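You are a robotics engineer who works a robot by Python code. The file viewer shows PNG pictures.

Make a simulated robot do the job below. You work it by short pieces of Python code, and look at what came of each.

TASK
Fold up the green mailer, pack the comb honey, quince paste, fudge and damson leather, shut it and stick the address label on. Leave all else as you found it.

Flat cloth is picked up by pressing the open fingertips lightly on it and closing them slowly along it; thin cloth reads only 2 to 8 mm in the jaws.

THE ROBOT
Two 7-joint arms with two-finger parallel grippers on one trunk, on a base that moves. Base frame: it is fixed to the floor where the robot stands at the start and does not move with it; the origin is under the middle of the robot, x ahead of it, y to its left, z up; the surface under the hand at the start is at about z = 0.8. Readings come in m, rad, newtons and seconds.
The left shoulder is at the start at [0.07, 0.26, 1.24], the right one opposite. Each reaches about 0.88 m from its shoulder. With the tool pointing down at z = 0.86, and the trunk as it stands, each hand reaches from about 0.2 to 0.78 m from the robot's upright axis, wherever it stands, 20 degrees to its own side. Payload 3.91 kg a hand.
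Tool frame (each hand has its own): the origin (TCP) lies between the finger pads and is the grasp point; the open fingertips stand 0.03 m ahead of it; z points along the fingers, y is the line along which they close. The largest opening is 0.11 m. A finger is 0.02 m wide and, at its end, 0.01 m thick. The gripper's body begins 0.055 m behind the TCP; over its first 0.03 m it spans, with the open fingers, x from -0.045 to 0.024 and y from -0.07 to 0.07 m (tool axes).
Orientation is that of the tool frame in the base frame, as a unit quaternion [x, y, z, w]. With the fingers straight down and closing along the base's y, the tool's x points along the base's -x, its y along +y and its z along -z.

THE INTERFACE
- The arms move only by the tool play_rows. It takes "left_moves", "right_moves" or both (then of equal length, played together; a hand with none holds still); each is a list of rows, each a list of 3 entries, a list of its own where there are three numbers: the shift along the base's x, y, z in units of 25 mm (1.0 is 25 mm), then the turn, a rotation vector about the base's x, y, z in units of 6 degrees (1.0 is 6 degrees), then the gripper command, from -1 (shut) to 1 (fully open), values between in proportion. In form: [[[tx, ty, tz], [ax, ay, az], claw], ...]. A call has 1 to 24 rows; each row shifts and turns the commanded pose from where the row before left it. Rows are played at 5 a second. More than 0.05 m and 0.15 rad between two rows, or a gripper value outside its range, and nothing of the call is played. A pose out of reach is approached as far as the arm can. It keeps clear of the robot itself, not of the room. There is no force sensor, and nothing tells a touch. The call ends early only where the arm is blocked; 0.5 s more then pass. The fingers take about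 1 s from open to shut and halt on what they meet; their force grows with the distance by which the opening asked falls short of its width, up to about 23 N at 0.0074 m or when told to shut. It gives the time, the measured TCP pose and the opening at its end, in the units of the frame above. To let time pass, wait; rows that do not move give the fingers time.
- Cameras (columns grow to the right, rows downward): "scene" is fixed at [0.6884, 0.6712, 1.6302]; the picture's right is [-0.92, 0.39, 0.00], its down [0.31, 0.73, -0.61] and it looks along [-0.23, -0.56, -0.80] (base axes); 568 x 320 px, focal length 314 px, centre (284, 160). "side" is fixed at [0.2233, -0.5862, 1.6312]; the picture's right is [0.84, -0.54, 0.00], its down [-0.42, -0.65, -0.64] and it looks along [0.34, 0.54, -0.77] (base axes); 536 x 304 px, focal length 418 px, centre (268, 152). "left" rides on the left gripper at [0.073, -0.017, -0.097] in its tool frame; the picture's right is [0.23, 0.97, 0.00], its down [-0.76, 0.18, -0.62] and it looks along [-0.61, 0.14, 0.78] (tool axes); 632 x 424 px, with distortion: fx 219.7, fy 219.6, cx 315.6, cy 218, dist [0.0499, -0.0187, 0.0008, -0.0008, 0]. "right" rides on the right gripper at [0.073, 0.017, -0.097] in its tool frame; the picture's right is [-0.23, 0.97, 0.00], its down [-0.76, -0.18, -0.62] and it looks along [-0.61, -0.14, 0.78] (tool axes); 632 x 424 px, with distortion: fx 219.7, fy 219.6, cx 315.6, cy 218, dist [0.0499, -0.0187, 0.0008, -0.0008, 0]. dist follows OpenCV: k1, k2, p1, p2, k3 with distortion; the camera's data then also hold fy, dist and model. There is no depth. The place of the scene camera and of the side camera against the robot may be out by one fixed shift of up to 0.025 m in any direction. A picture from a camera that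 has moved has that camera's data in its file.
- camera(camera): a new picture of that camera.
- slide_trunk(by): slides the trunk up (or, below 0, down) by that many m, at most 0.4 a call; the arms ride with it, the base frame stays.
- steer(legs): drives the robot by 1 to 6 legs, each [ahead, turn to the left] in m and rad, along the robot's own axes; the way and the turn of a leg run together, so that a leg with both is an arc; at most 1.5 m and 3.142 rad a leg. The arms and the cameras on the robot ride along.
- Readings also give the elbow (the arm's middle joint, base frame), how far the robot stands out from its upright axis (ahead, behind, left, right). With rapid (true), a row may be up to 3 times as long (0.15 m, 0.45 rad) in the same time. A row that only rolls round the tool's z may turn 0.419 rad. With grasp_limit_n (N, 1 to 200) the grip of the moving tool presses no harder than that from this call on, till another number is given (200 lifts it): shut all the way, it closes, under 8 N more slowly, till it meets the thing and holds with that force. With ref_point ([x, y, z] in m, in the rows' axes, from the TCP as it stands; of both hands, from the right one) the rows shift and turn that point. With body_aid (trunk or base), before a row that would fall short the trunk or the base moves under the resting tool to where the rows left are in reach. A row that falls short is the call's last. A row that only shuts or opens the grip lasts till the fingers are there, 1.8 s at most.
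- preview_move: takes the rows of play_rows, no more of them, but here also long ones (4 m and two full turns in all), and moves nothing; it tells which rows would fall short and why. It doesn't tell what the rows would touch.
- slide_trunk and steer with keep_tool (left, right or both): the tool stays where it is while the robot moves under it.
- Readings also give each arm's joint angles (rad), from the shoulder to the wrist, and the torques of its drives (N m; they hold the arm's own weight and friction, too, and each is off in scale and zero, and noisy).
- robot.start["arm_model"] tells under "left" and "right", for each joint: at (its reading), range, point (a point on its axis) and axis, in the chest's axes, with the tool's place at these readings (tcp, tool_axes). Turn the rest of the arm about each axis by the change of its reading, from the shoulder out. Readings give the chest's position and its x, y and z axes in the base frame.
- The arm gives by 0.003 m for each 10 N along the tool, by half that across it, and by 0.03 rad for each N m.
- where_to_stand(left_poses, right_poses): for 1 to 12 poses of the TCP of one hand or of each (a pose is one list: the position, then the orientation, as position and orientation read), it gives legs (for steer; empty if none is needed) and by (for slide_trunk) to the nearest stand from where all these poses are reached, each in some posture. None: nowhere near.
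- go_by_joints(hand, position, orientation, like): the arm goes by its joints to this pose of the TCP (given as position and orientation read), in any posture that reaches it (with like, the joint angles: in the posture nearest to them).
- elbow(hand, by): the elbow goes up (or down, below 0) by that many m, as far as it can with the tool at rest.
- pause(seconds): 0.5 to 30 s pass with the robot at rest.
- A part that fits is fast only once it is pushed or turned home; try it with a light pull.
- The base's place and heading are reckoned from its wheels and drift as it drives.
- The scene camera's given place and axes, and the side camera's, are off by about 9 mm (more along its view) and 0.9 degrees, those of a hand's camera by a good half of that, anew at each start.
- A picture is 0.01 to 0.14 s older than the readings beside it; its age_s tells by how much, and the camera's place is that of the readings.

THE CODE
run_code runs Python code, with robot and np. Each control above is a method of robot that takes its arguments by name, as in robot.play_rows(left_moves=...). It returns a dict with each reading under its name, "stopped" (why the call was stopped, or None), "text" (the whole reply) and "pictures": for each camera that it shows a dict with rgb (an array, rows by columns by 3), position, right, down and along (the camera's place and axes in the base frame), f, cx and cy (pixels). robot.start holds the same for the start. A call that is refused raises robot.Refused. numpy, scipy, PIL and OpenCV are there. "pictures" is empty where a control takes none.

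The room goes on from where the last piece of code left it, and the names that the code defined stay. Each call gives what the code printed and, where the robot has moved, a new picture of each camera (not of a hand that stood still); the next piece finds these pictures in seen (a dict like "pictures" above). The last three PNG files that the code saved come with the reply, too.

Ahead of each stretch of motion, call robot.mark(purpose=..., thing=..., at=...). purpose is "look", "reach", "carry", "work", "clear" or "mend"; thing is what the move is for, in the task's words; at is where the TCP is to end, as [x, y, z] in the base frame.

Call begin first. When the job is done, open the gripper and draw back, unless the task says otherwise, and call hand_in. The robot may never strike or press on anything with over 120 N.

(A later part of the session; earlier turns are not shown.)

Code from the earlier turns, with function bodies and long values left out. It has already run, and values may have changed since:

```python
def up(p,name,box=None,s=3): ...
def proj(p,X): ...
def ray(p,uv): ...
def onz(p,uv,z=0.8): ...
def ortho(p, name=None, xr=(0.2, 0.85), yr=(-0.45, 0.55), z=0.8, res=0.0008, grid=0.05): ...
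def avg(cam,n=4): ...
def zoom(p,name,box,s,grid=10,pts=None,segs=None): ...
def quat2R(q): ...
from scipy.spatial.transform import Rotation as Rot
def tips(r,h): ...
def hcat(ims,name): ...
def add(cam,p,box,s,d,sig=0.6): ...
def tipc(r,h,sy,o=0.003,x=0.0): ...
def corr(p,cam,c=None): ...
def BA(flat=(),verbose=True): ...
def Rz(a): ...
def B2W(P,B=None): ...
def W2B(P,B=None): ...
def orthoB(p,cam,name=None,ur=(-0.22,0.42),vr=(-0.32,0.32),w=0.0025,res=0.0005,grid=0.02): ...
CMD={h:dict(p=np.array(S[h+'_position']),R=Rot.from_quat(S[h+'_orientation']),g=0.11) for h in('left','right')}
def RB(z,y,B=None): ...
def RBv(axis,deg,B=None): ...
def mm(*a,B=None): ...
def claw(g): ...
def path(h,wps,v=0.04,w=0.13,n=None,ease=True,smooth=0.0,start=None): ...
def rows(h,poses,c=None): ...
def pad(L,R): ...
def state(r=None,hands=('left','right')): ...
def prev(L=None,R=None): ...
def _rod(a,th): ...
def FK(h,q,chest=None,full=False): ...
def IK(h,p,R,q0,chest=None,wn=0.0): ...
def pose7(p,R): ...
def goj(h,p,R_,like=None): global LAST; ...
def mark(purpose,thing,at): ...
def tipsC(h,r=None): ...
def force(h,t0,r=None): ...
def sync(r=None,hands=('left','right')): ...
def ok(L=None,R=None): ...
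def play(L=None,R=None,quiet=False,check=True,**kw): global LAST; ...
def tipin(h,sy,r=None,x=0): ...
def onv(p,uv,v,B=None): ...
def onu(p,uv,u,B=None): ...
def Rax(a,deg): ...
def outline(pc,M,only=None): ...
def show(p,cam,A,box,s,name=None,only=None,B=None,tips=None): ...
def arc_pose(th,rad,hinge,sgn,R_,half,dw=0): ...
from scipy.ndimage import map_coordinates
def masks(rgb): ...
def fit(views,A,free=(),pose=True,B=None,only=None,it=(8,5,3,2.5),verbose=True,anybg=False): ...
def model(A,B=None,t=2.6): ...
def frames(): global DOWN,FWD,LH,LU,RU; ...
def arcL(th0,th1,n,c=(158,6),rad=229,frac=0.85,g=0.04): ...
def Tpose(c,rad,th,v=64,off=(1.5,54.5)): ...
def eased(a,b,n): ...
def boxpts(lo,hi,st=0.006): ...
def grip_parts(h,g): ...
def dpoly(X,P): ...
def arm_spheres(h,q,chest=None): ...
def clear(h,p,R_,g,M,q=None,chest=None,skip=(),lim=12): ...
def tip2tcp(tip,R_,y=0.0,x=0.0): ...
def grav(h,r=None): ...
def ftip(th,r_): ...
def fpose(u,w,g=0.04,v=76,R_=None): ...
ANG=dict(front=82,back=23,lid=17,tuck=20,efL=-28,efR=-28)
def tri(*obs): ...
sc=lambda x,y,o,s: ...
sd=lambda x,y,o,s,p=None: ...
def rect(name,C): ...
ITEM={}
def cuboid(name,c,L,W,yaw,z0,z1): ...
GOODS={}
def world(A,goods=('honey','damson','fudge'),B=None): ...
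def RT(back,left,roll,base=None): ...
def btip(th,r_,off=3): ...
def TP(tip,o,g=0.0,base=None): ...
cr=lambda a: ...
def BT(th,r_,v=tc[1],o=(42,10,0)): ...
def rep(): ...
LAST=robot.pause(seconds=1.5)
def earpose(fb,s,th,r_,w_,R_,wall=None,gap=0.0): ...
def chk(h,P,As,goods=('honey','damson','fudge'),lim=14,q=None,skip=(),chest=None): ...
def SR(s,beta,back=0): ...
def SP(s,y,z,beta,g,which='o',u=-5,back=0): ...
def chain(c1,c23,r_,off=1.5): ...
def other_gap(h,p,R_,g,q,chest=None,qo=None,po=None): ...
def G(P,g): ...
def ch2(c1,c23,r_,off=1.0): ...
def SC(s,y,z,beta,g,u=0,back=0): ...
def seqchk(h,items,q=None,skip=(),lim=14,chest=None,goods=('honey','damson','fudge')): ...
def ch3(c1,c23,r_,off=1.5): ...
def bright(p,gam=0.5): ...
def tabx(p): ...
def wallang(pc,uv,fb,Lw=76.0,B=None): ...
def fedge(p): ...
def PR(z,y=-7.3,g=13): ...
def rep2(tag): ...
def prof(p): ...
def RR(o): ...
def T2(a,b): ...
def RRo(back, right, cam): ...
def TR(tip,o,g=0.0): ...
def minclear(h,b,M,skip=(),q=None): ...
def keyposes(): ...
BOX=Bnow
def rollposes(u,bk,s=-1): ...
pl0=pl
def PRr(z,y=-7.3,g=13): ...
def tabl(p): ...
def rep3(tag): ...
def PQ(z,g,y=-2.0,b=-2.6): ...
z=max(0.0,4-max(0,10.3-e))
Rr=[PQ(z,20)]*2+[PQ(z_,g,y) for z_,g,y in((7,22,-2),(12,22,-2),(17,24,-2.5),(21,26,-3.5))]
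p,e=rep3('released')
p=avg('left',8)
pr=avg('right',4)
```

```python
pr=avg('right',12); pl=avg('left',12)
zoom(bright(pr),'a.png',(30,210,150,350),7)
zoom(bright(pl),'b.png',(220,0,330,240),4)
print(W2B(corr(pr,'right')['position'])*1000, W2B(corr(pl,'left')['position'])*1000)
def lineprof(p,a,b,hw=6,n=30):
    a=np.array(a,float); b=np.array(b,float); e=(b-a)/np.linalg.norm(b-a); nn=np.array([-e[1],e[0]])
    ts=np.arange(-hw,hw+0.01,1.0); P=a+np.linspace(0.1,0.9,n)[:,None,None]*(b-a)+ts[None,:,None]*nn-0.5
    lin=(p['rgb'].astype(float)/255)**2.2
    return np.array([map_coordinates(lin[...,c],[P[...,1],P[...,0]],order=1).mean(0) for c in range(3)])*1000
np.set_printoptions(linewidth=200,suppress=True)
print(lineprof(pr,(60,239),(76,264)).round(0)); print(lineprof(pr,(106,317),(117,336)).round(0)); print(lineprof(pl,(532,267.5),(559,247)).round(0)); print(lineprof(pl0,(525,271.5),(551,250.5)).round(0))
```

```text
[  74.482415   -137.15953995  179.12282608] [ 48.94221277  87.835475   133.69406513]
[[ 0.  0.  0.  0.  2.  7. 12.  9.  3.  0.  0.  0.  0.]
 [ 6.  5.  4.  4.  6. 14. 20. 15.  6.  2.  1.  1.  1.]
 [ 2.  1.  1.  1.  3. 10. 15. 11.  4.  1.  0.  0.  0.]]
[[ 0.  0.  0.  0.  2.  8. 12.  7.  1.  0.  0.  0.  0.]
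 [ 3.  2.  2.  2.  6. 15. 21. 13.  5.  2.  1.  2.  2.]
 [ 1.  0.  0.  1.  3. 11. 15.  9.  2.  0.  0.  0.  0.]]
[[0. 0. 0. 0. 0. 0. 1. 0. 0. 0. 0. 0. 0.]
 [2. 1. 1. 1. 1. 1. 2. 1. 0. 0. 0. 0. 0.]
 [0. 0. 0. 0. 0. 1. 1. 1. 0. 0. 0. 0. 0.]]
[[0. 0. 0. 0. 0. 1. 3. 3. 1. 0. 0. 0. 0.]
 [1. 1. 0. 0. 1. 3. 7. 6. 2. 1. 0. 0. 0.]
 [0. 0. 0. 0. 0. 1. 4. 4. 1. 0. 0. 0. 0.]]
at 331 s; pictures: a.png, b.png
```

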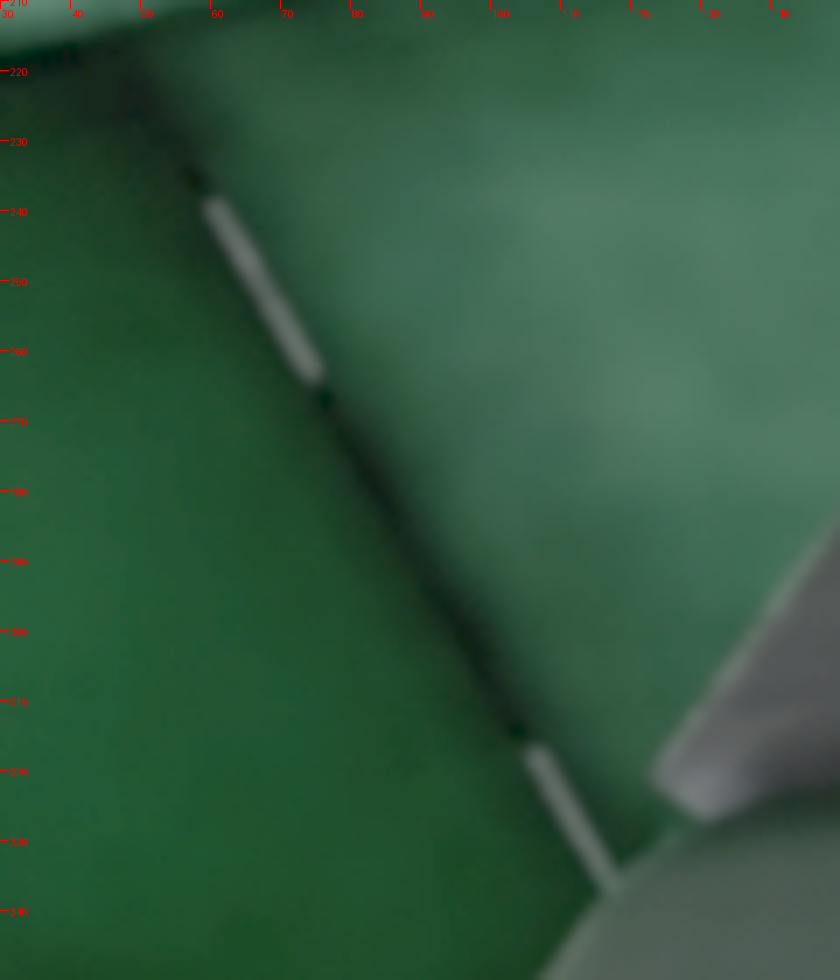

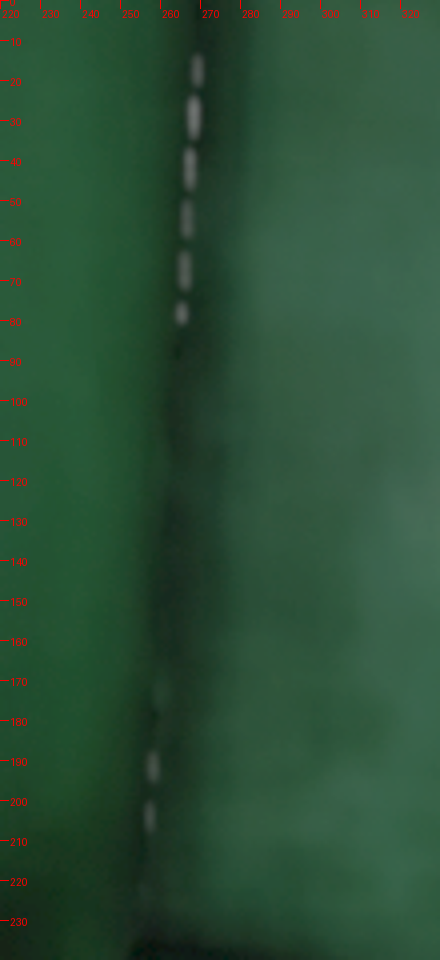

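```python
ps=avg('side',3); pc=avg('scene',3)
ANG.update(oR=90,iR=180,efR=90,ebR=90,lid=-20,back=88,dR=0)
a1,b1=fit([('side',ps),('scene',pc)],ANG,free=['lid','dR','back','tuck','dL'],only=['oR','oL','back','front','lid','dR','tuck','dL'],it=(5,3,2.5))
BOX.update(b1); frames(); ANG.update(a1); state()
def PL_(z,g,y=-2.3,b=-2.6): return SC(1,y,z,b,g,57,-22)
c0=CMD['left']
W=[(c0['p']+np.array([0,0.005,0.017]),c0['R'],0.108),SC(1,-12,21,-2.6,50,25,-13),PL_(22,24,-3)]
PL1=path('left',W,v=0.02,w=0.08,smooth=0.5); print(len(PL1))
q=seqchk('left',[(w,{}) for w in PL1+[PL_(12,9)]],lim=14)
```

```text
n [117, 167] rms 0.64 dx [ 3.2 -1.5  1.2 -0.8 -0.3  1.9 -1.5 -3.7] sd [0.3 0.4 0.2 0.8 1.  0.6 0.6 1. ] {'front': 85, 'back': np.float64(89.9), 'lid': np.float64(-20.8), 'tuck': np.float64(-13.4), 'efL': 90, 'efR': 90, 'dL': np.float64(-2.0), 'dR': np.float64(-0.3), 'ebL': 90, 'ebR': 90, 'oL': 90, 'iL': 180, 'oR': 90, 'iR': 180} [0.3621 0.1185 0.8   ] 2.91
left B [-23.8  74.7  34.7] errB [ 0.7 -2.5  7.1] rot [-0.72 -0.38  0.48] w 109.7 q [ 1.37  0.37 -2.19  2.12 -1.09 -0.5   0.17] elb [0.42 0.37 1.21]
right B [  40.3 -122.3   50.9] errB [ 0.3 -1.2  2.1] rot [ 0.78 -0.14 -0.22] w 26.5 q [ 1.37 -0.18 -2.13  1.77 -1.29 -0.64  0.42] elb [ 0.43 -0.17  1.21]
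7
[-24.  82.   7.] 109 [ 1.38  0.38 -2.19  2.13 -1.1  -0.5   0.16] 0.0 gap 36 [(1, 'f+', 'base'), (3, 'f+', 'table'), (6, 'f-', 'oL'), (9, 'f-', 'table'), (10, 'f-', 'efL'), (12, 'f-', 'iL'), (12, 'f-', 'base')]
[-15.  90.  16.] 97 [ 1.4   0.4  -2.2   2.16 -1.11 -0.53  0.17] 0.0 gap 45 [(8, 'f-', 'oL'), (10, 'f+', 'base'), (12, 'f+', 'table'), (12, 'f-', 'efL')]
[  2. 100.  18.] 78 [ 1.4   0.43 -2.2   2.17 -1.12 -0.62  0.16] 0.0 gap 56 [(9, 'f-', 'oL'), (12, 'f+', 'base'), (13, 'f-', 'efL'), (14, 'f-', 'ebL'), (14, 'f+', 'table')]
[ 18. 110.  20.] 58 [ 1.4   0.46 -2.2   2.18 -1.12 -0.7   0.14] 0.0 gap 67 [(10, 'f-', 'oL'), (14, 'f+', 'base'), (14, 'cam', 'lid')]
[ 34. 117.  21.] 43 [ 1.39  0.49 -2.2   2.17 -1.12 -0.78  0.12] 0.1 gap 74 [(9, 'f-', 'oL'), (11, 'cam', 'lid'), (11, 'cam', 'dL'), (13, 'f-', 'ebL')]
[ 49. 121.  22.] 30 [ 1.37  0.51 -2.19  2.16 -1.12 -0.87  0.1 ] 0.1 gap 78 [(7, 'f-', 'oL'), (9, 'cam', 'dL'), (9, 'cam', 'lid'), (10, 'body', 'iL'), (11, 'body', 'oL'), (11, 'f-', 'ebL'), (13, 'f-', 'iL')]
[ 57. 123.  22.] 24 [ 1.36  0.52 -2.19  2.16 -1.12 -0.91  0.08] 0.1 gap 80 [(6, 'f-', 'oL'), (8, 'body', 'iL'), (8, 'cam', 'dL'), (8, 'body', 'oL'), (9, 'cam', 'lid'), (9, 'f+', 'iL'), (10, 'f-', 'ebL'), (11, 'f+', 'ebL'), (12, 'f-', 'iL')]
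[ 57. 124.  12.] 9 [ 1.32  0.54 -2.16  2.13 -1.1  -0.93  0.02] 0.1 gap 81 [(0, 'f-', 'oL'), (0, 'body', 'oL'), (1, 'f+', 'iL'), (1, 'body', 'iL'), (3, 'f-', 'ebL'), (3, 'f+', 'ebL'), (4, 'cam', 'dL'), (5, 'body', 'efL'), (5, 'f+', 'base'), (5, 'f-', 'iL'), (6, 'cam', 'lid'), (7, 'f-', 'base'), (7, 'f+', 'oL'), (7, 'f+', 'table'), (8, 'f-', 'table')]
at 331 s; pictures: none, as the robot has not moved
```

```python
def PL_(z,g,y=-2.3,b=-2.6): return SC(1,y,z,b,g,55,-22)
def rep4(tag):
    t=tipin('left',1); e=(np.array(LAST['left_position'])-CMD['left']['p'])*1000
    p=avg('right',4); im=(p['rgb'].astype(float)/255)**2.2*1000
    print(tag,LAST['time'],LAST['left_gripper_width'],t.round(1),e.round(1),'white',np.clip(im[305:335,95:117,0]-1,0,None).sum().round(),np.clip(im[230:270,50:82,0]-1,0,None).sum().round()); return p,np.linalg.norm(e)
rep4('before')
W[-1]=PL_(22,24,-3)
PL1=path('left',W,v=0.02,w=0.08,smooth=0.5)
mark('reach','green mailer: left inner wall',W[-1][0])
play(L=PL1+[PL_(21,16,-2.8),PL_(21,11,-2.6),PL_(20,7.5),PL_(20,7.5)],quiet=True); p,e=rep4('light')
zoom(bright(p),'a.png',(30,210,150,350),6)
mark('work','green mailer: left inner wall',PL_(3,0)[0])
play(L=[PL_(16,7.5),PL_(11,7.5),PL_(7,7.5),PL_(5,7.5),PL_(5,7.5)],quiet=True,check=False); p,e=rep4('down')
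z=max(0.0,5-max(0,10.2-e))
play(L=[PL_(z,7.5)]*3,quiet=True,check=False); p,e=rep4(('down',z))
play(L=[PL_(z,0)]*2,quiet=True,check=False); p,e=rep4(('squeezed',z)); state()
p=avg('right',8); zoom(bright(p),'b.png',(30,210,150,350),6)
```

```text
before 330.9 0.1097 [-24.2  21.1   2.5] [ 0.8 -2.5  7.1] white 581.0 955.0
every row is in reach
light 333.9 0.0103 [ 56.3 118.6  21.4] [ 1.2 -0.2  1.6] white 842.0 242.0
down 335.0 0.0104 [ 54.4 117.9  13.4] [-0.5 -0.9  8.6] white 667.0 2168.0
('down', np.float64(3.4717375474529764)) 335.6 0.0102 [ 53.6 117.9  13.1] [-1.1 -1.1  9.9] white 632.0 2415.0
('squeezed', np.float64(3.4717375474529764)) 336.4 0.0097 [ 53.6 117.9  13. ] [-1.1 -1.1  9.8] white 705.0 2927.0
left B [ 42.6 121.9  41.1] errB [-1.1 -1.   9.8] rot [-1.01  0.61  0.44] w 9.7 q [ 1.35  0.53 -2.19  2.14 -1.06 -0.91  0.03] elb [0.4  0.43 1.2 ]
right B [  39.4 -120.1   49.4] errB [-0.7  1.   0.6] rot [ 0.9  -0.03 -0.2 ] w 26.5 q [ 1.38 -0.18 -2.12  1.78 -1.29 -0.64  0.43] elb [ 0.43 -0.17  1.21]
at 336 s; pictures: scene, left, side, a.png, b.png
```

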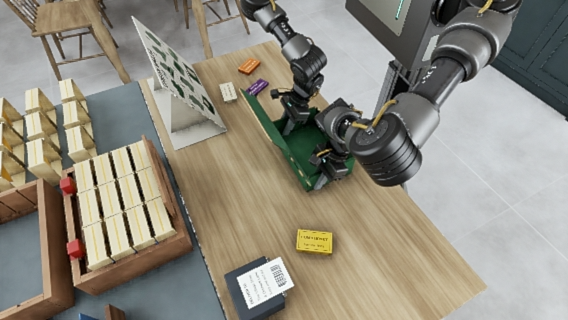

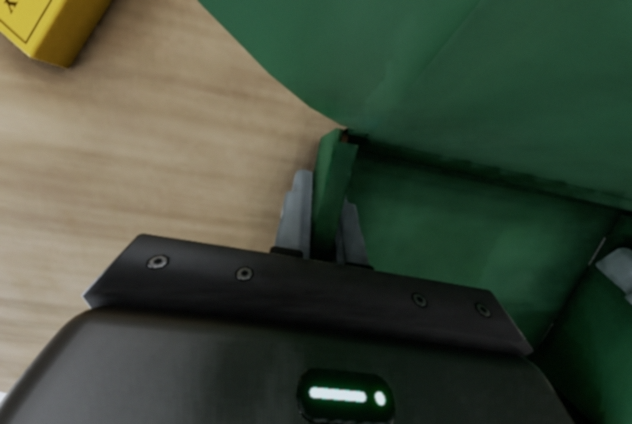

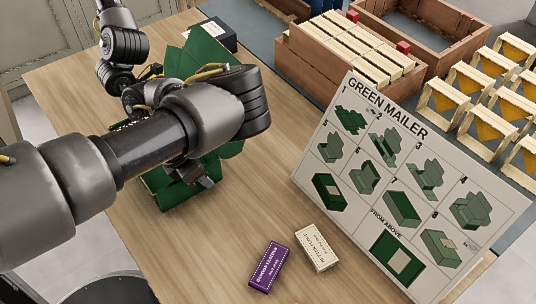

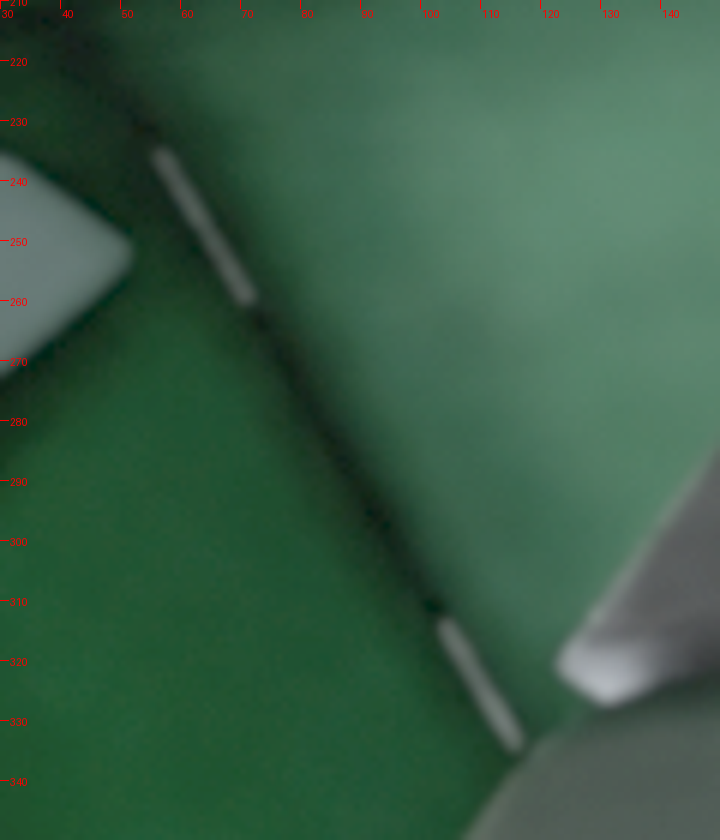

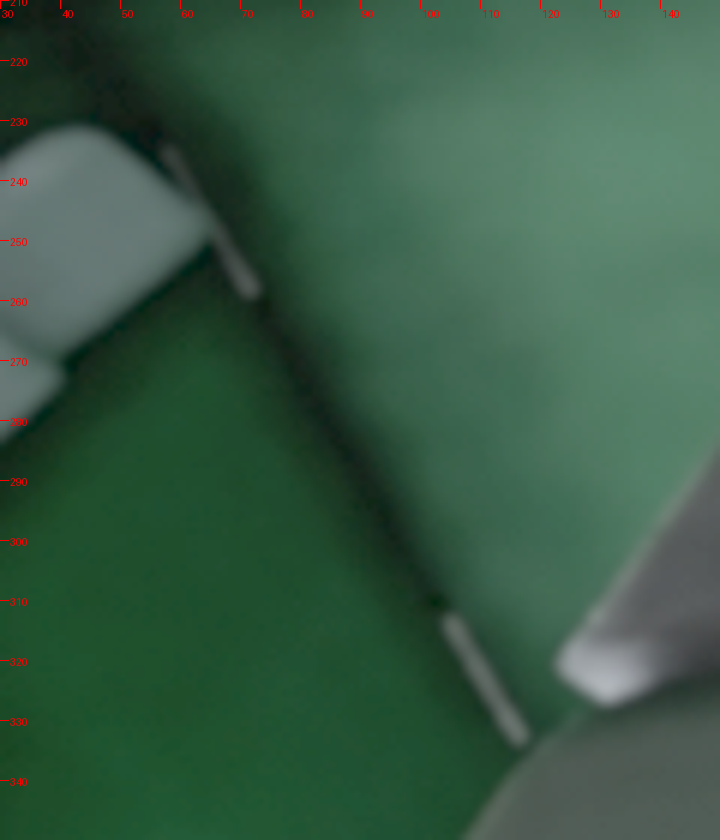

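```python
pl=avg('left',16); pr=avg('right',16)
def flipb(p,gain):
    q=dict(p); q['rgb']=np.clip(255*((p['rgb']/255.)*gain)**0.5,0,255).astype(np.uint8); return q
zoom(flipb(pl,1.5),'a.png',(512,210,632,350),7)
zoom(flipb(pr,1.0),'b.png',(30,210,150,350),7)
print(W2B(corr(pr,'right')['position'])*1000, W2B(corr(pl,'left')['position'])*1000)
print(lineprof(pl,(604,238),(590,264)).round(1)); print(lineprof(pl,(553,322),(542,341)).round(1)); print(lineprof(pr,(104.5,312),(117,334)).round(1))
```

```text
[  66.49098548 -136.71073355  179.12640862] [ 73.68973391 137.77638002 159.02228918]
[[ 2.4  0.8  0.2  0.5  4.3 13.9 17.2  8.5  1.9  0.5  0.4  0.4  0.5]
 [ 6.1  3.4  2.1  2.5  8.1 20.4 25.1 15.6  7.   5.3  5.9  6.4  6.9]
 [ 4.2  1.7  0.6  1.   5.5 16.5 20.5 11.2  3.4  1.6  1.6  1.7  1.8]]
[[0.  0.  0.  0.  0.1 0.7 0.9 0.4 0.1 0.1 0.1 0.1 0.2]
 [0.3 0.2 0.2 0.2 0.6 2.  2.9 2.2 1.6 1.7 2.  2.5 3. ]
 [0.  0.  0.  0.  0.2 0.9 1.2 0.7 0.3 0.3 0.3 0.4 0.6]]
[[ 0.5  0.4  0.3  0.4  2.1  7.9 12.7  8.3  2.1  0.2  0.1  0.1  0.1]
 [ 6.7  5.5  4.6  4.1  6.5 14.8 20.7 14.8  5.5  2.   1.8  2.1  2.5]
 [ 1.8  1.5  1.3  1.3  3.6 10.6 16.  10.8  3.1  0.5  0.3  0.3  0.3]]
at 336 s; pictures: a.png, b.png
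```

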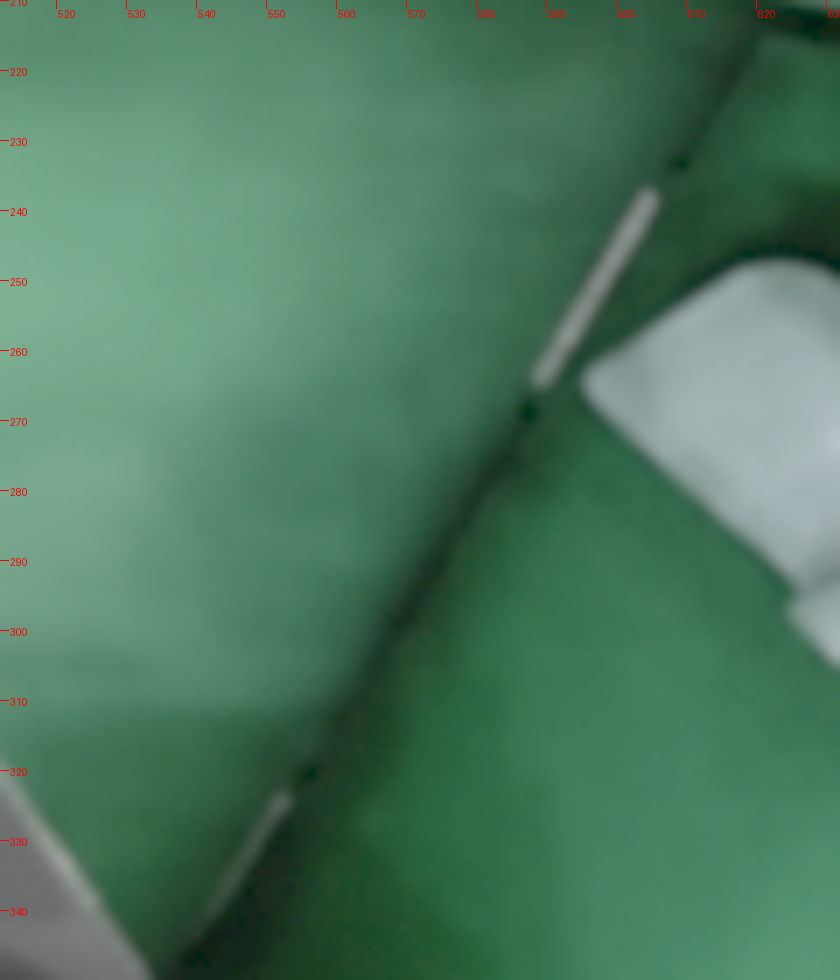

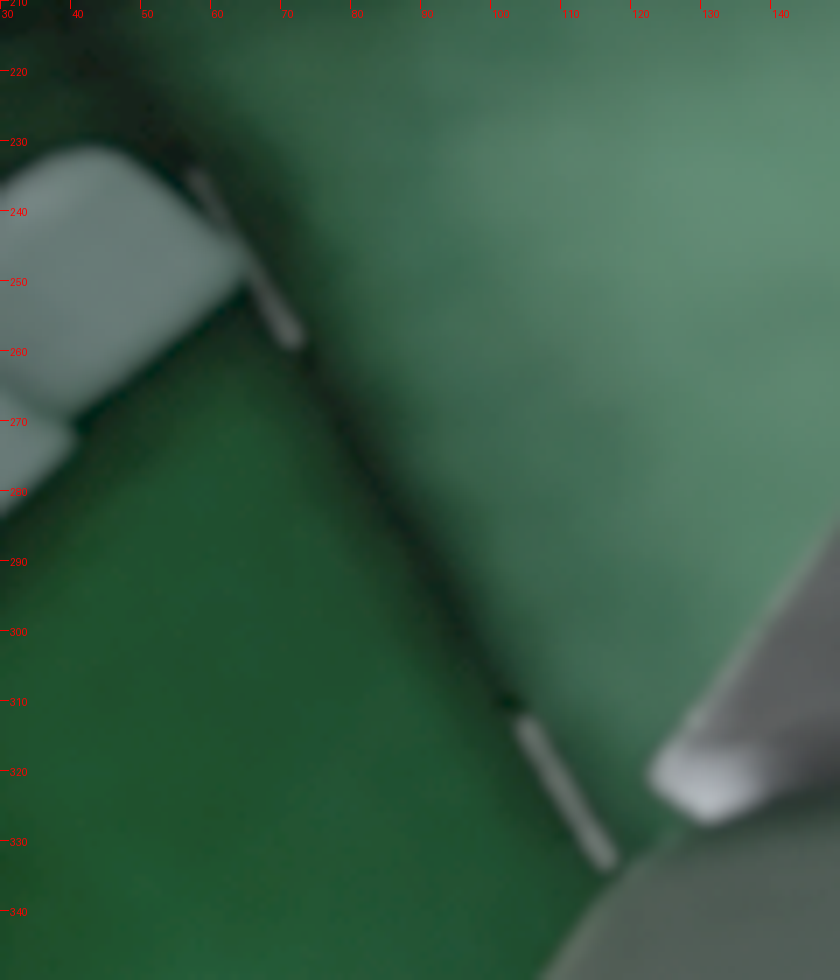

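```python
def markpos(p,a,b):
    L_=lineprof(p,a,b,hw=5,n=40)[0]; L_=np.clip(L_-np.sort(L_)[2],0,None); return round(float((L_*np.arange(-5,6)).sum()/L_.sum()),2),round(float(L_.sum()),1)
play(L=[PL_(z,7.0),PL_(z,7.0),PL_(z-1.2,7.0),PL_(z-1.2,7.0),PL_(z-1.2,0),PL_(z-1.2,0)],quiet=True,check=False); p,e=rep4('last')
prP=avg('right',12); posP=np.array(LAST['right_position']); print(markpos(prP,(104.5,312),(117,334)))
mark('clear','green mailer: left inner wall',PL_(21,26,-3.5)[0])
Lh=[PL_(z,20)]*2+[PL_(z_,g,y) for z_,g,y in((8,22,-2.3),(13,22,-2.5),(18,24,-3),(23,26,-3.5))]
play(L=Lh+[Lh[-1]]*2,quiet=True,check=False); p,e=rep4('released')
prR=avg('right',12); print(markpos(prR,(104.5,312),(117,334)),(np.array(LAST['right_position'])-posP)*1000)
zoom(bright(prP),'a.png',(85,295,130,345),16); zoom(bright(prR),'b.png',(85,295,130,345),16)
pl=avg('left',6); zoom(bright(pl,0.7),'c.png',(250,90,430,260),5)
```

```text
last 338.0 0.0091 [ 54.4 118.1  13. ] [-0.2 -1.1 11. ] white 769.0 2810.0
(-0.22, 33.3)
released 339.7 0.0261 [ 55.9 110.3  21.3] [ 0.8  0.1 -1. ] white 632.0 1090.0
(-1.43, 31.5) [ 2.3  0.4 -0.7]
at 340 s; pictures: scene, left, side, a.png, b.png, c.png
```

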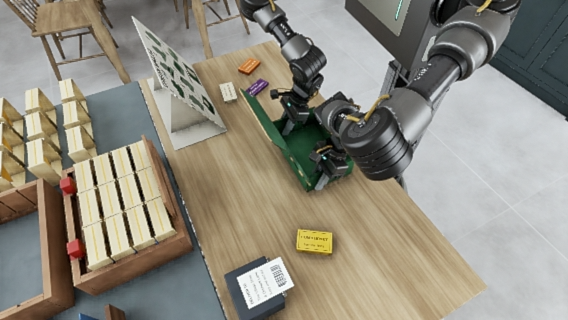

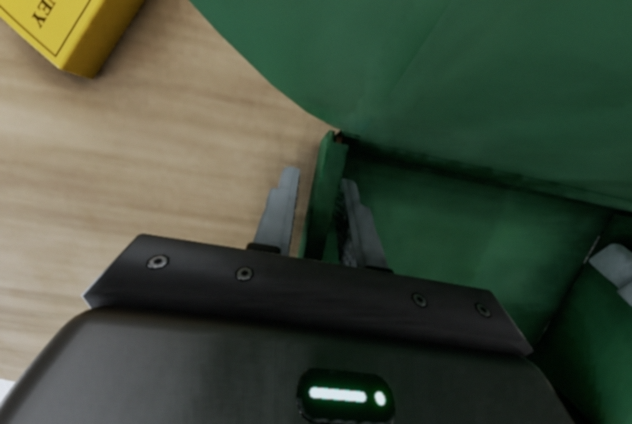

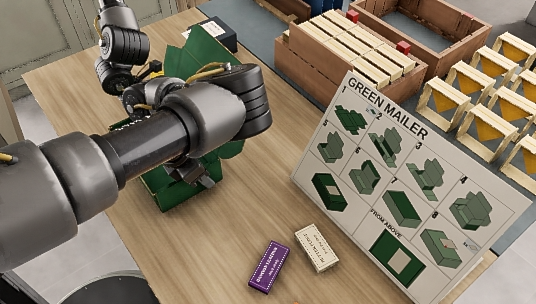

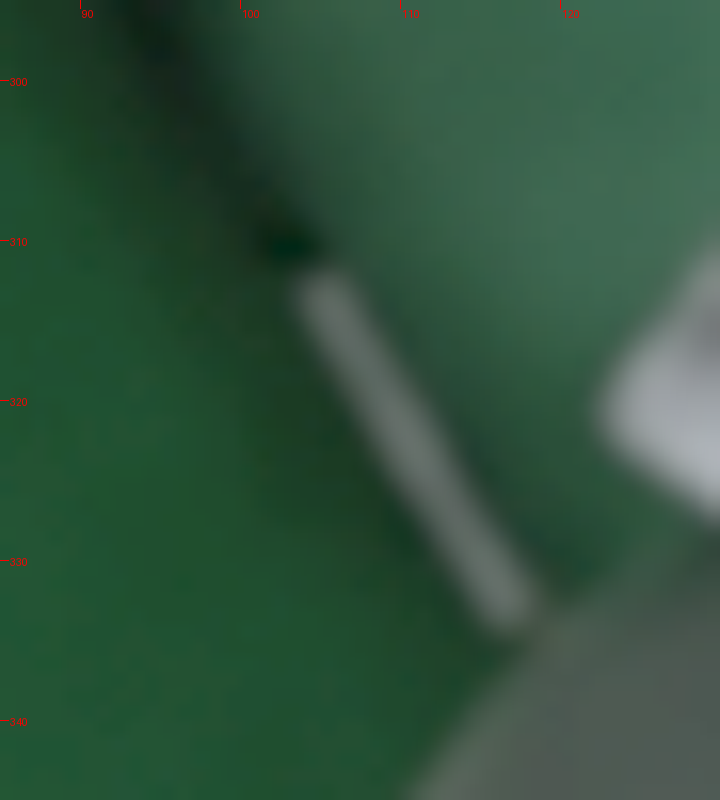

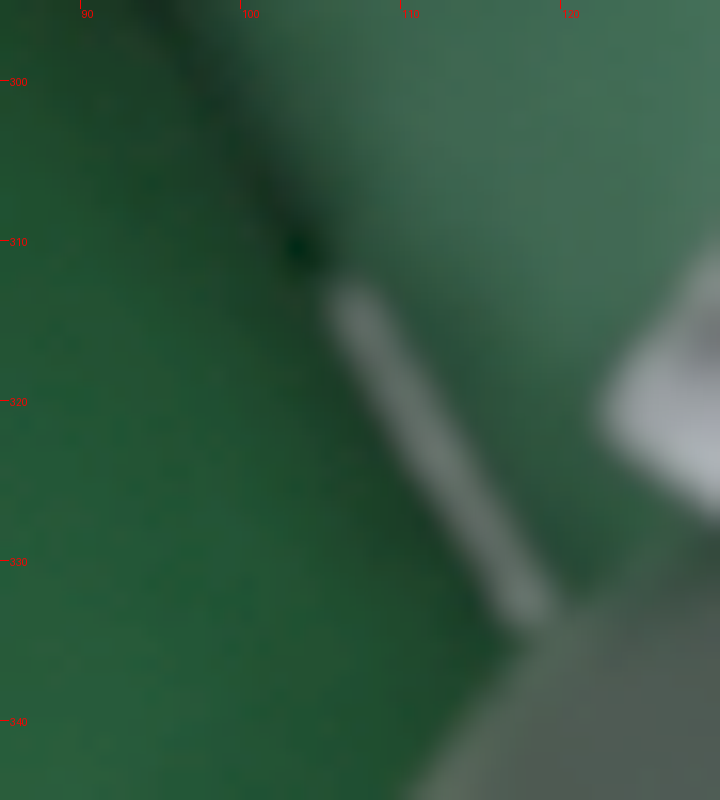

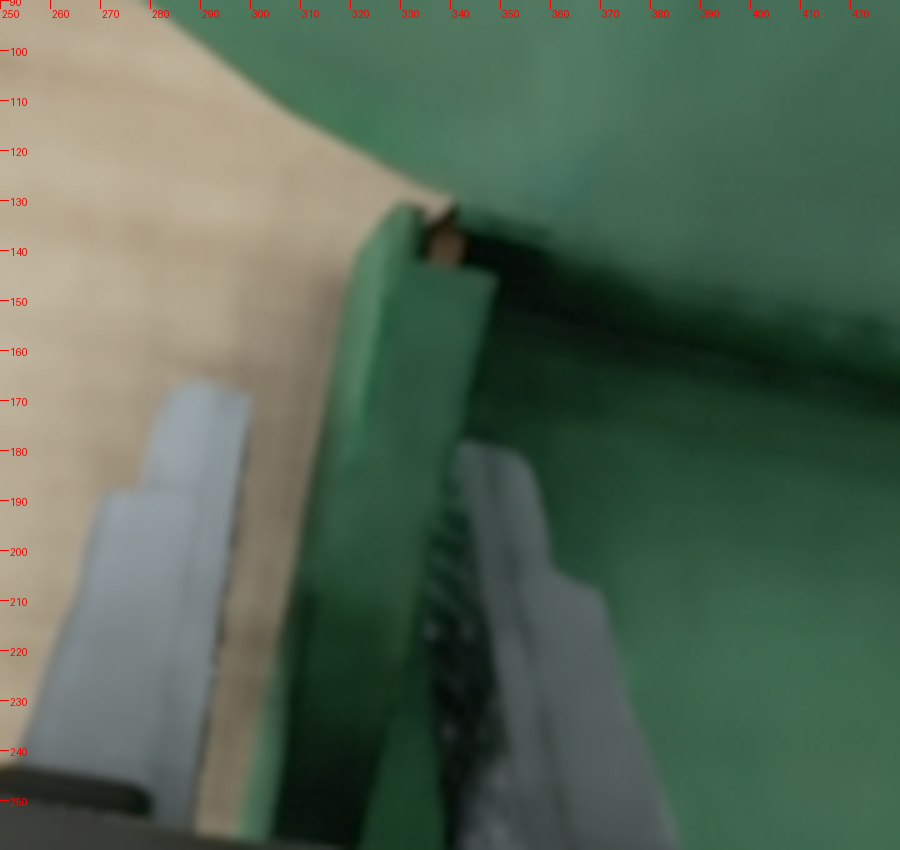

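```python
FWD0=RB((0,0,-1),(0,-1,0),B={'a':0.0})
def YW(a): return Rot.from_rotvec([0,0,np.radians(a)])*FWD0
def GP(name,z,g,yaw=None):
    I=ITEM[name]; a=np.degrees(I['yaw']) if yaw is None else yaw
    if yaw is None: a=(a+90)%180-90
    return (np.array([I['c'][0],I['c'][1],z+0.03]),YW(a),g/1000)
ALLG=('honey','damson','fudge','quince')
WL=[SC(1,-3.5,60,-1,28,42,-20),SC(1,-1,104,0,36,22,-14),(np.array([0.415,0.345,0.95]),YW(-12)*Rot.from_rotvec([0,-0.08,0]),0.06),GP('honey',0.875,86)]
WR=[SC(-1,-3.5,60,-1,28,42,-20),SC(-1,-1,104,0,36,22,-14),(np.array([0.385,-0.17,0.955]),YW(12),0.05),GP('quince',0.875,82)]
PL1=path('left',WL,v=0.04,n=14,smooth=0.5); PR1=path('right',WR,v=0.04,n=14,smooth=0.5)
print([round(np.linalg.norm(b[0]-a[0])*1000) for a,b in zip(PR1,PR1[1:])])
q=chk('left',PL1,ANG,ALLG,lim=20); q=chk('right',PR1,ANG,ALLG,lim=20)
```

```text
[37, 32, 35, 37, 37, 37, 37, 37, 37, 37, 37, 37, 19]
0 [ 51. 123.  35.] [ 1.42  0.5  -2.22  2.22 -1.14 -0.89  0.16] 0.1 [(8, 'f-', 'oL'), (11, 'f+', 'iL'), (12, 'f-', 'ebL'), (13, 'f+', 'ebL'), (14, 'f-', 'iL'), (16, 'cam', 'dL'), (17, 'f+', 'oL'), (17, 'cam', 'lid')]
1 [ 43. 123.  58.] [ 1.5   0.5  -2.25  2.3  -1.15 -0.85  0.24] 0.1 [(10, 'f-', 'oL'), (11, 'f+', 'iL'), (14, 'f+', 'ebL'), (14, 'f-', 'ebL'), (16, 'f-', 'iL'), (17, 'f+', 'oL')]
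2 [ 33. 124.  81.] [ 1.58  0.5  -2.26  2.37 -1.15 -0.75  0.27] 0.1 [(12, 'f+', 'iL'), (14, 'f-', 'oL'), (16, 'f+', 'ebL'), (18, 'f-', 'ebL'), (18, 'f+', 'oL'), (20, 'f-', 'iL')]
3 [ 26. 129.  99.] [ 1.64  0.54 -2.24  2.4  -1.13 -0.65  0.25] 0.1 []
4 [ 29. 144. 107.] [ 1.67  0.64 -2.21  2.38 -1.11 -0.53  0.07] 0.1 []
5 [ 37. 163. 110.] [ 1.68  0.72 -2.18  2.32 -1.1  -0.41 -0.12] 0.1 []
6 [ 45. 182. 113.] [ 1.7   0.78 -2.17  2.25 -1.1  -0.29 -0.29] 0.0 []
7 [ 53. 201. 116.] [ 1.73  0.82 -2.17  2.17 -1.11 -0.17 -0.44] 0.0 []
8 [ 62. 219. 118.] [ 1.74  0.83 -2.18  2.08 -1.13 -0.07 -0.58] 0.0 []
9 [ 77. 235. 112.] [ 1.73  0.85 -2.18  2.   -1.13 -0.05 -0.73] 0.0 []
10 [ 95. 248. 101.] [ 1.7   0.87 -2.16  1.92 -1.11 -0.06 -0.89] 0.0 []
11 [114. 261.  91.] [ 1.66  0.88 -2.14  1.83 -1.09 -0.05 -1.04] 0.0 [(15, 'body', 'dL')]
12 [133. 274.  80.] [ 1.62  0.88 -2.11  1.74 -1.07 -0.05 -1.19] 0.0 []
13 [142. 280.  75.] [ 1.6   0.88 -2.1   1.7  -1.06 -0.04 -1.27] 0.0 []
0 [  47. -123.   39.] [ 1.48 -0.22 -2.18  1.85 -1.23 -0.56  0.49] 0.1 [(8, 'f+', 'oR'), (11, 'f-', 'iR'), (12, 'f+', 'ebR'), (14, 'f-', 'ebR'), (14, 'f+', 'iR'), (17, 'f-', 'oR')]
1 [  35. -124.   74.] [ 1.59 -0.2  -2.15  1.96 -1.19 -0.46  0.53] 0.1 [(12, 'f-', 'iR'), (13, 'f+', 'oR'), (14, 'f-', 'ebR'), (16, 'f+', 'ebR'), (18, 'f-', 'oR'), (19, 'f+', 'iR')]
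2 [  23. -133.  102.] [ 1.67 -0.16 -2.12  2.05 -1.14 -0.36  0.53] 0.1 []
3 [  19. -167.  109.] [ 1.71 -0.05 -2.13  2.12 -1.09 -0.33  0.45] 0.0 []
4 [  15. -204.  114.] [ 1.72  0.07 -2.14  2.17 -1.06 -0.3   0.33] 0.0 []
5 [  12. -241.  119.] [ 1.73  0.19 -2.15  2.21 -1.05 -0.25  0.19] 0.0 []
6 [   9. -278.  123.] [ 1.74  0.31 -2.15  2.23 -1.05 -0.2   0.05] 0.0 []
7 [  10. -315.  119.] [ 1.72  0.43 -2.16  2.24 -1.07 -0.2  -0.11] 0.0 []
8 [  12. -351.  111.] [ 1.7   0.55 -2.16  2.23 -1.08 -0.22 -0.3 ] 0.0 []
9 [  14. -387.  103.] [ 1.68  0.66 -2.16  2.2  -1.09 -0.23 -0.5 ] 0.0 []
10 [  16. -424.   95.] [ 1.65  0.77 -2.15  2.16 -1.09 -0.23 -0.7 ] 0.0 []
11 [  18. -460.   87.] [ 1.63  0.87 -2.14  2.11 -1.09 -0.23 -0.91] 0.0 []
12 [  20. -496.   79.] [ 1.61  0.96 -2.12  2.05 -1.09 -0.21 -1.12] 0.0 []
13 [  21. -515.   75.] [ 1.59  1.   -2.11  2.01 -1.09 -0.2  -1.23] 0.0 []
at 340 s; pictures: none, as the robot has not moved
```

```python
WL[2]=(np.array([0.415,0.365,0.95]),WL[2][1],0.06)
PL1=path('left',WL,v=0.04,n=14,smooth=0.5)
mark('reach','comb honey',WL[-1][0])
r=play(L=PL1,R=PR1,grasp_limit_n=12)
pl=avg('left',2); pr=avg('right',2); ps=avg('side',3); pc=avg('scene',3)
def showG(p,cam,names,box,s,name):
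    M={}
    for k in names: M[k]=GOODS[k][k]
    return zoom(p,name,box,s,grid=20,segs=outline(corr(p,cam),M))
showG(pl,'left',['honey'],(200,40,460,260),3.5,'a.png'); showG(pr,'right',['quince','damson','fudge'],(60,0,460,260),2.5,'b.png')
a1,b1=fit([('side',ps),('scene',pc)],ANG,free=['lid','dR','back','tuck','dL','front'],only=['oR','oL','back','front','lid','dR','tuck','dL'],it=(5,3,2.5))
show(ps,'side',a1,(90,10,270,230),4.5,'c.png',B=b1)
```

```text
every row is in reach
t 343.3
left B [143.1 281.4 105.6] errB [1.1 1.2 0.6] rot [ 0.56 -0.53  0.17] w 86.5 q [ 1.61  0.87 -2.13  1.69 -1.04 -0.05 -1.25] elb [0.34 0.53 1.29]
right B [  22.8 -515.   102.4] errB [ 1.3 -0.4 -2.6] rot [ 0.8   0.56 -0.3 ] w 85.4 q [ 1.6   1.   -2.14  1.99 -1.05 -0.18 -1.24] elb [ 0.3  -0.57  1.29]
Traceback (most recent call last):
  File "code180", line 11, in <module>
    showG(pl,'left',['honey'],(200,40,460,260),3.5,'a.png'); showG(pr,'right',['quince','damson','fudge'],(60,0,460,260),2.5,'b.png')
    ~~~~~^^^^^^^^^^^^^^^^^^^^^^^^^^^^^^^^^^^^^^^^^^^^^^^^^^
  File "code180", line 9, in showG
    for k in names: M[k]=GOODS[k][k]
                         ~~~~~~~~^^^
KeyError: 'honey'
at 343 s; pictures: scene, right, left, side
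```

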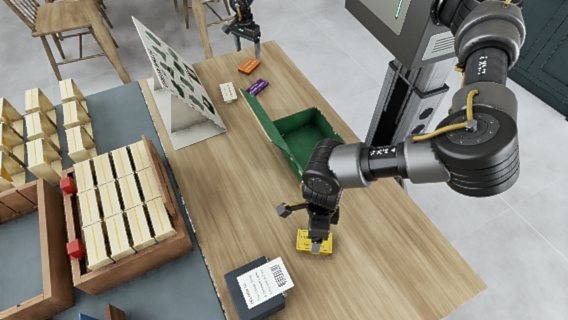

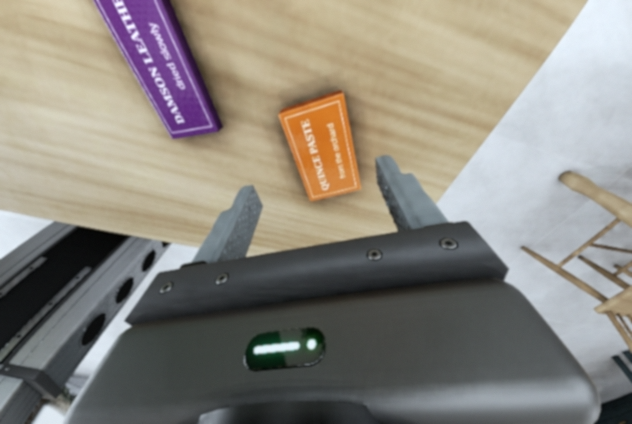

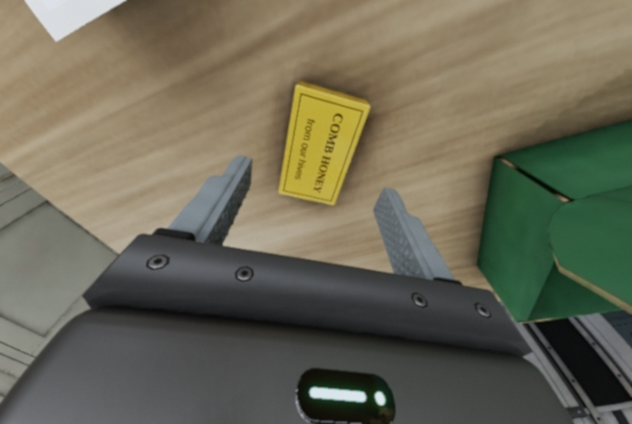

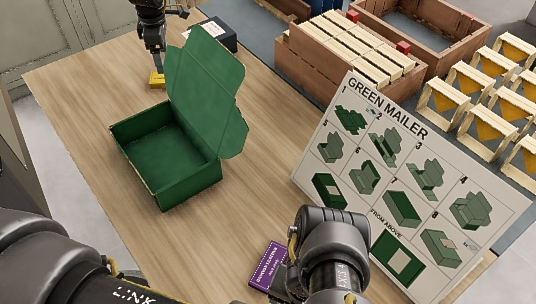

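```python
print(GOODS['honey'].keys())
def showG(p,cam,names,box,s,name):
    M={}
    for k in names: M[k]=list(GOODS[k].values())[0]
    return zoom(p,name,box,s,grid=20,segs=outline(corr(p,cam),M))
showG(pl,'left',['honey'],(200,40,460,260),3.5,'a.png'); showG(pr,'right',['quince','damson','fudge'],(60,0,460,260),2.5,'b.png')
a1,b1=fit([('side',ps),('scene',pc)],ANG,free=['lid','dR','back','tuck','dL','front'],only=['oR','oL','back','front','lid','dR','tuck','dL'],it=(5,3,2.5))
show(ps,'side',a1,(90,10,270,230),4.5,'c.png',B=b1)
```

```text
dict_keys(['Xhoney', 'Xhoney0', 'Xhoney1', 'Xhoney2', 'Xhoney3'])
n [192, 174] rms 0.82 dx [ 6.6 -1.2  0.9 -0.3 -0.7  0.2 -2.6  0.4  2.4] sd [0.3 0.4 0.1 0.8 0.7 0.6 0.6 1.2 0.5] {'front': np.float64(87.4), 'back': np.float64(90.1), 'lid': np.float64(-21.1), 'tuck': np.float64(-16.0), 'efL': 90, 'efR': 90, 'dL': np.float64(-1.6), 'dR': np.float64(-1.0), 'ebL': 90, 'ebR': 90, 'oL': 90, 'iL': 180, 'oR': 90, 'iR': 180} [0.3687 0.1176 0.8   ] 3.79
at 343 s; pictures: a.png, b.png, c.png
```

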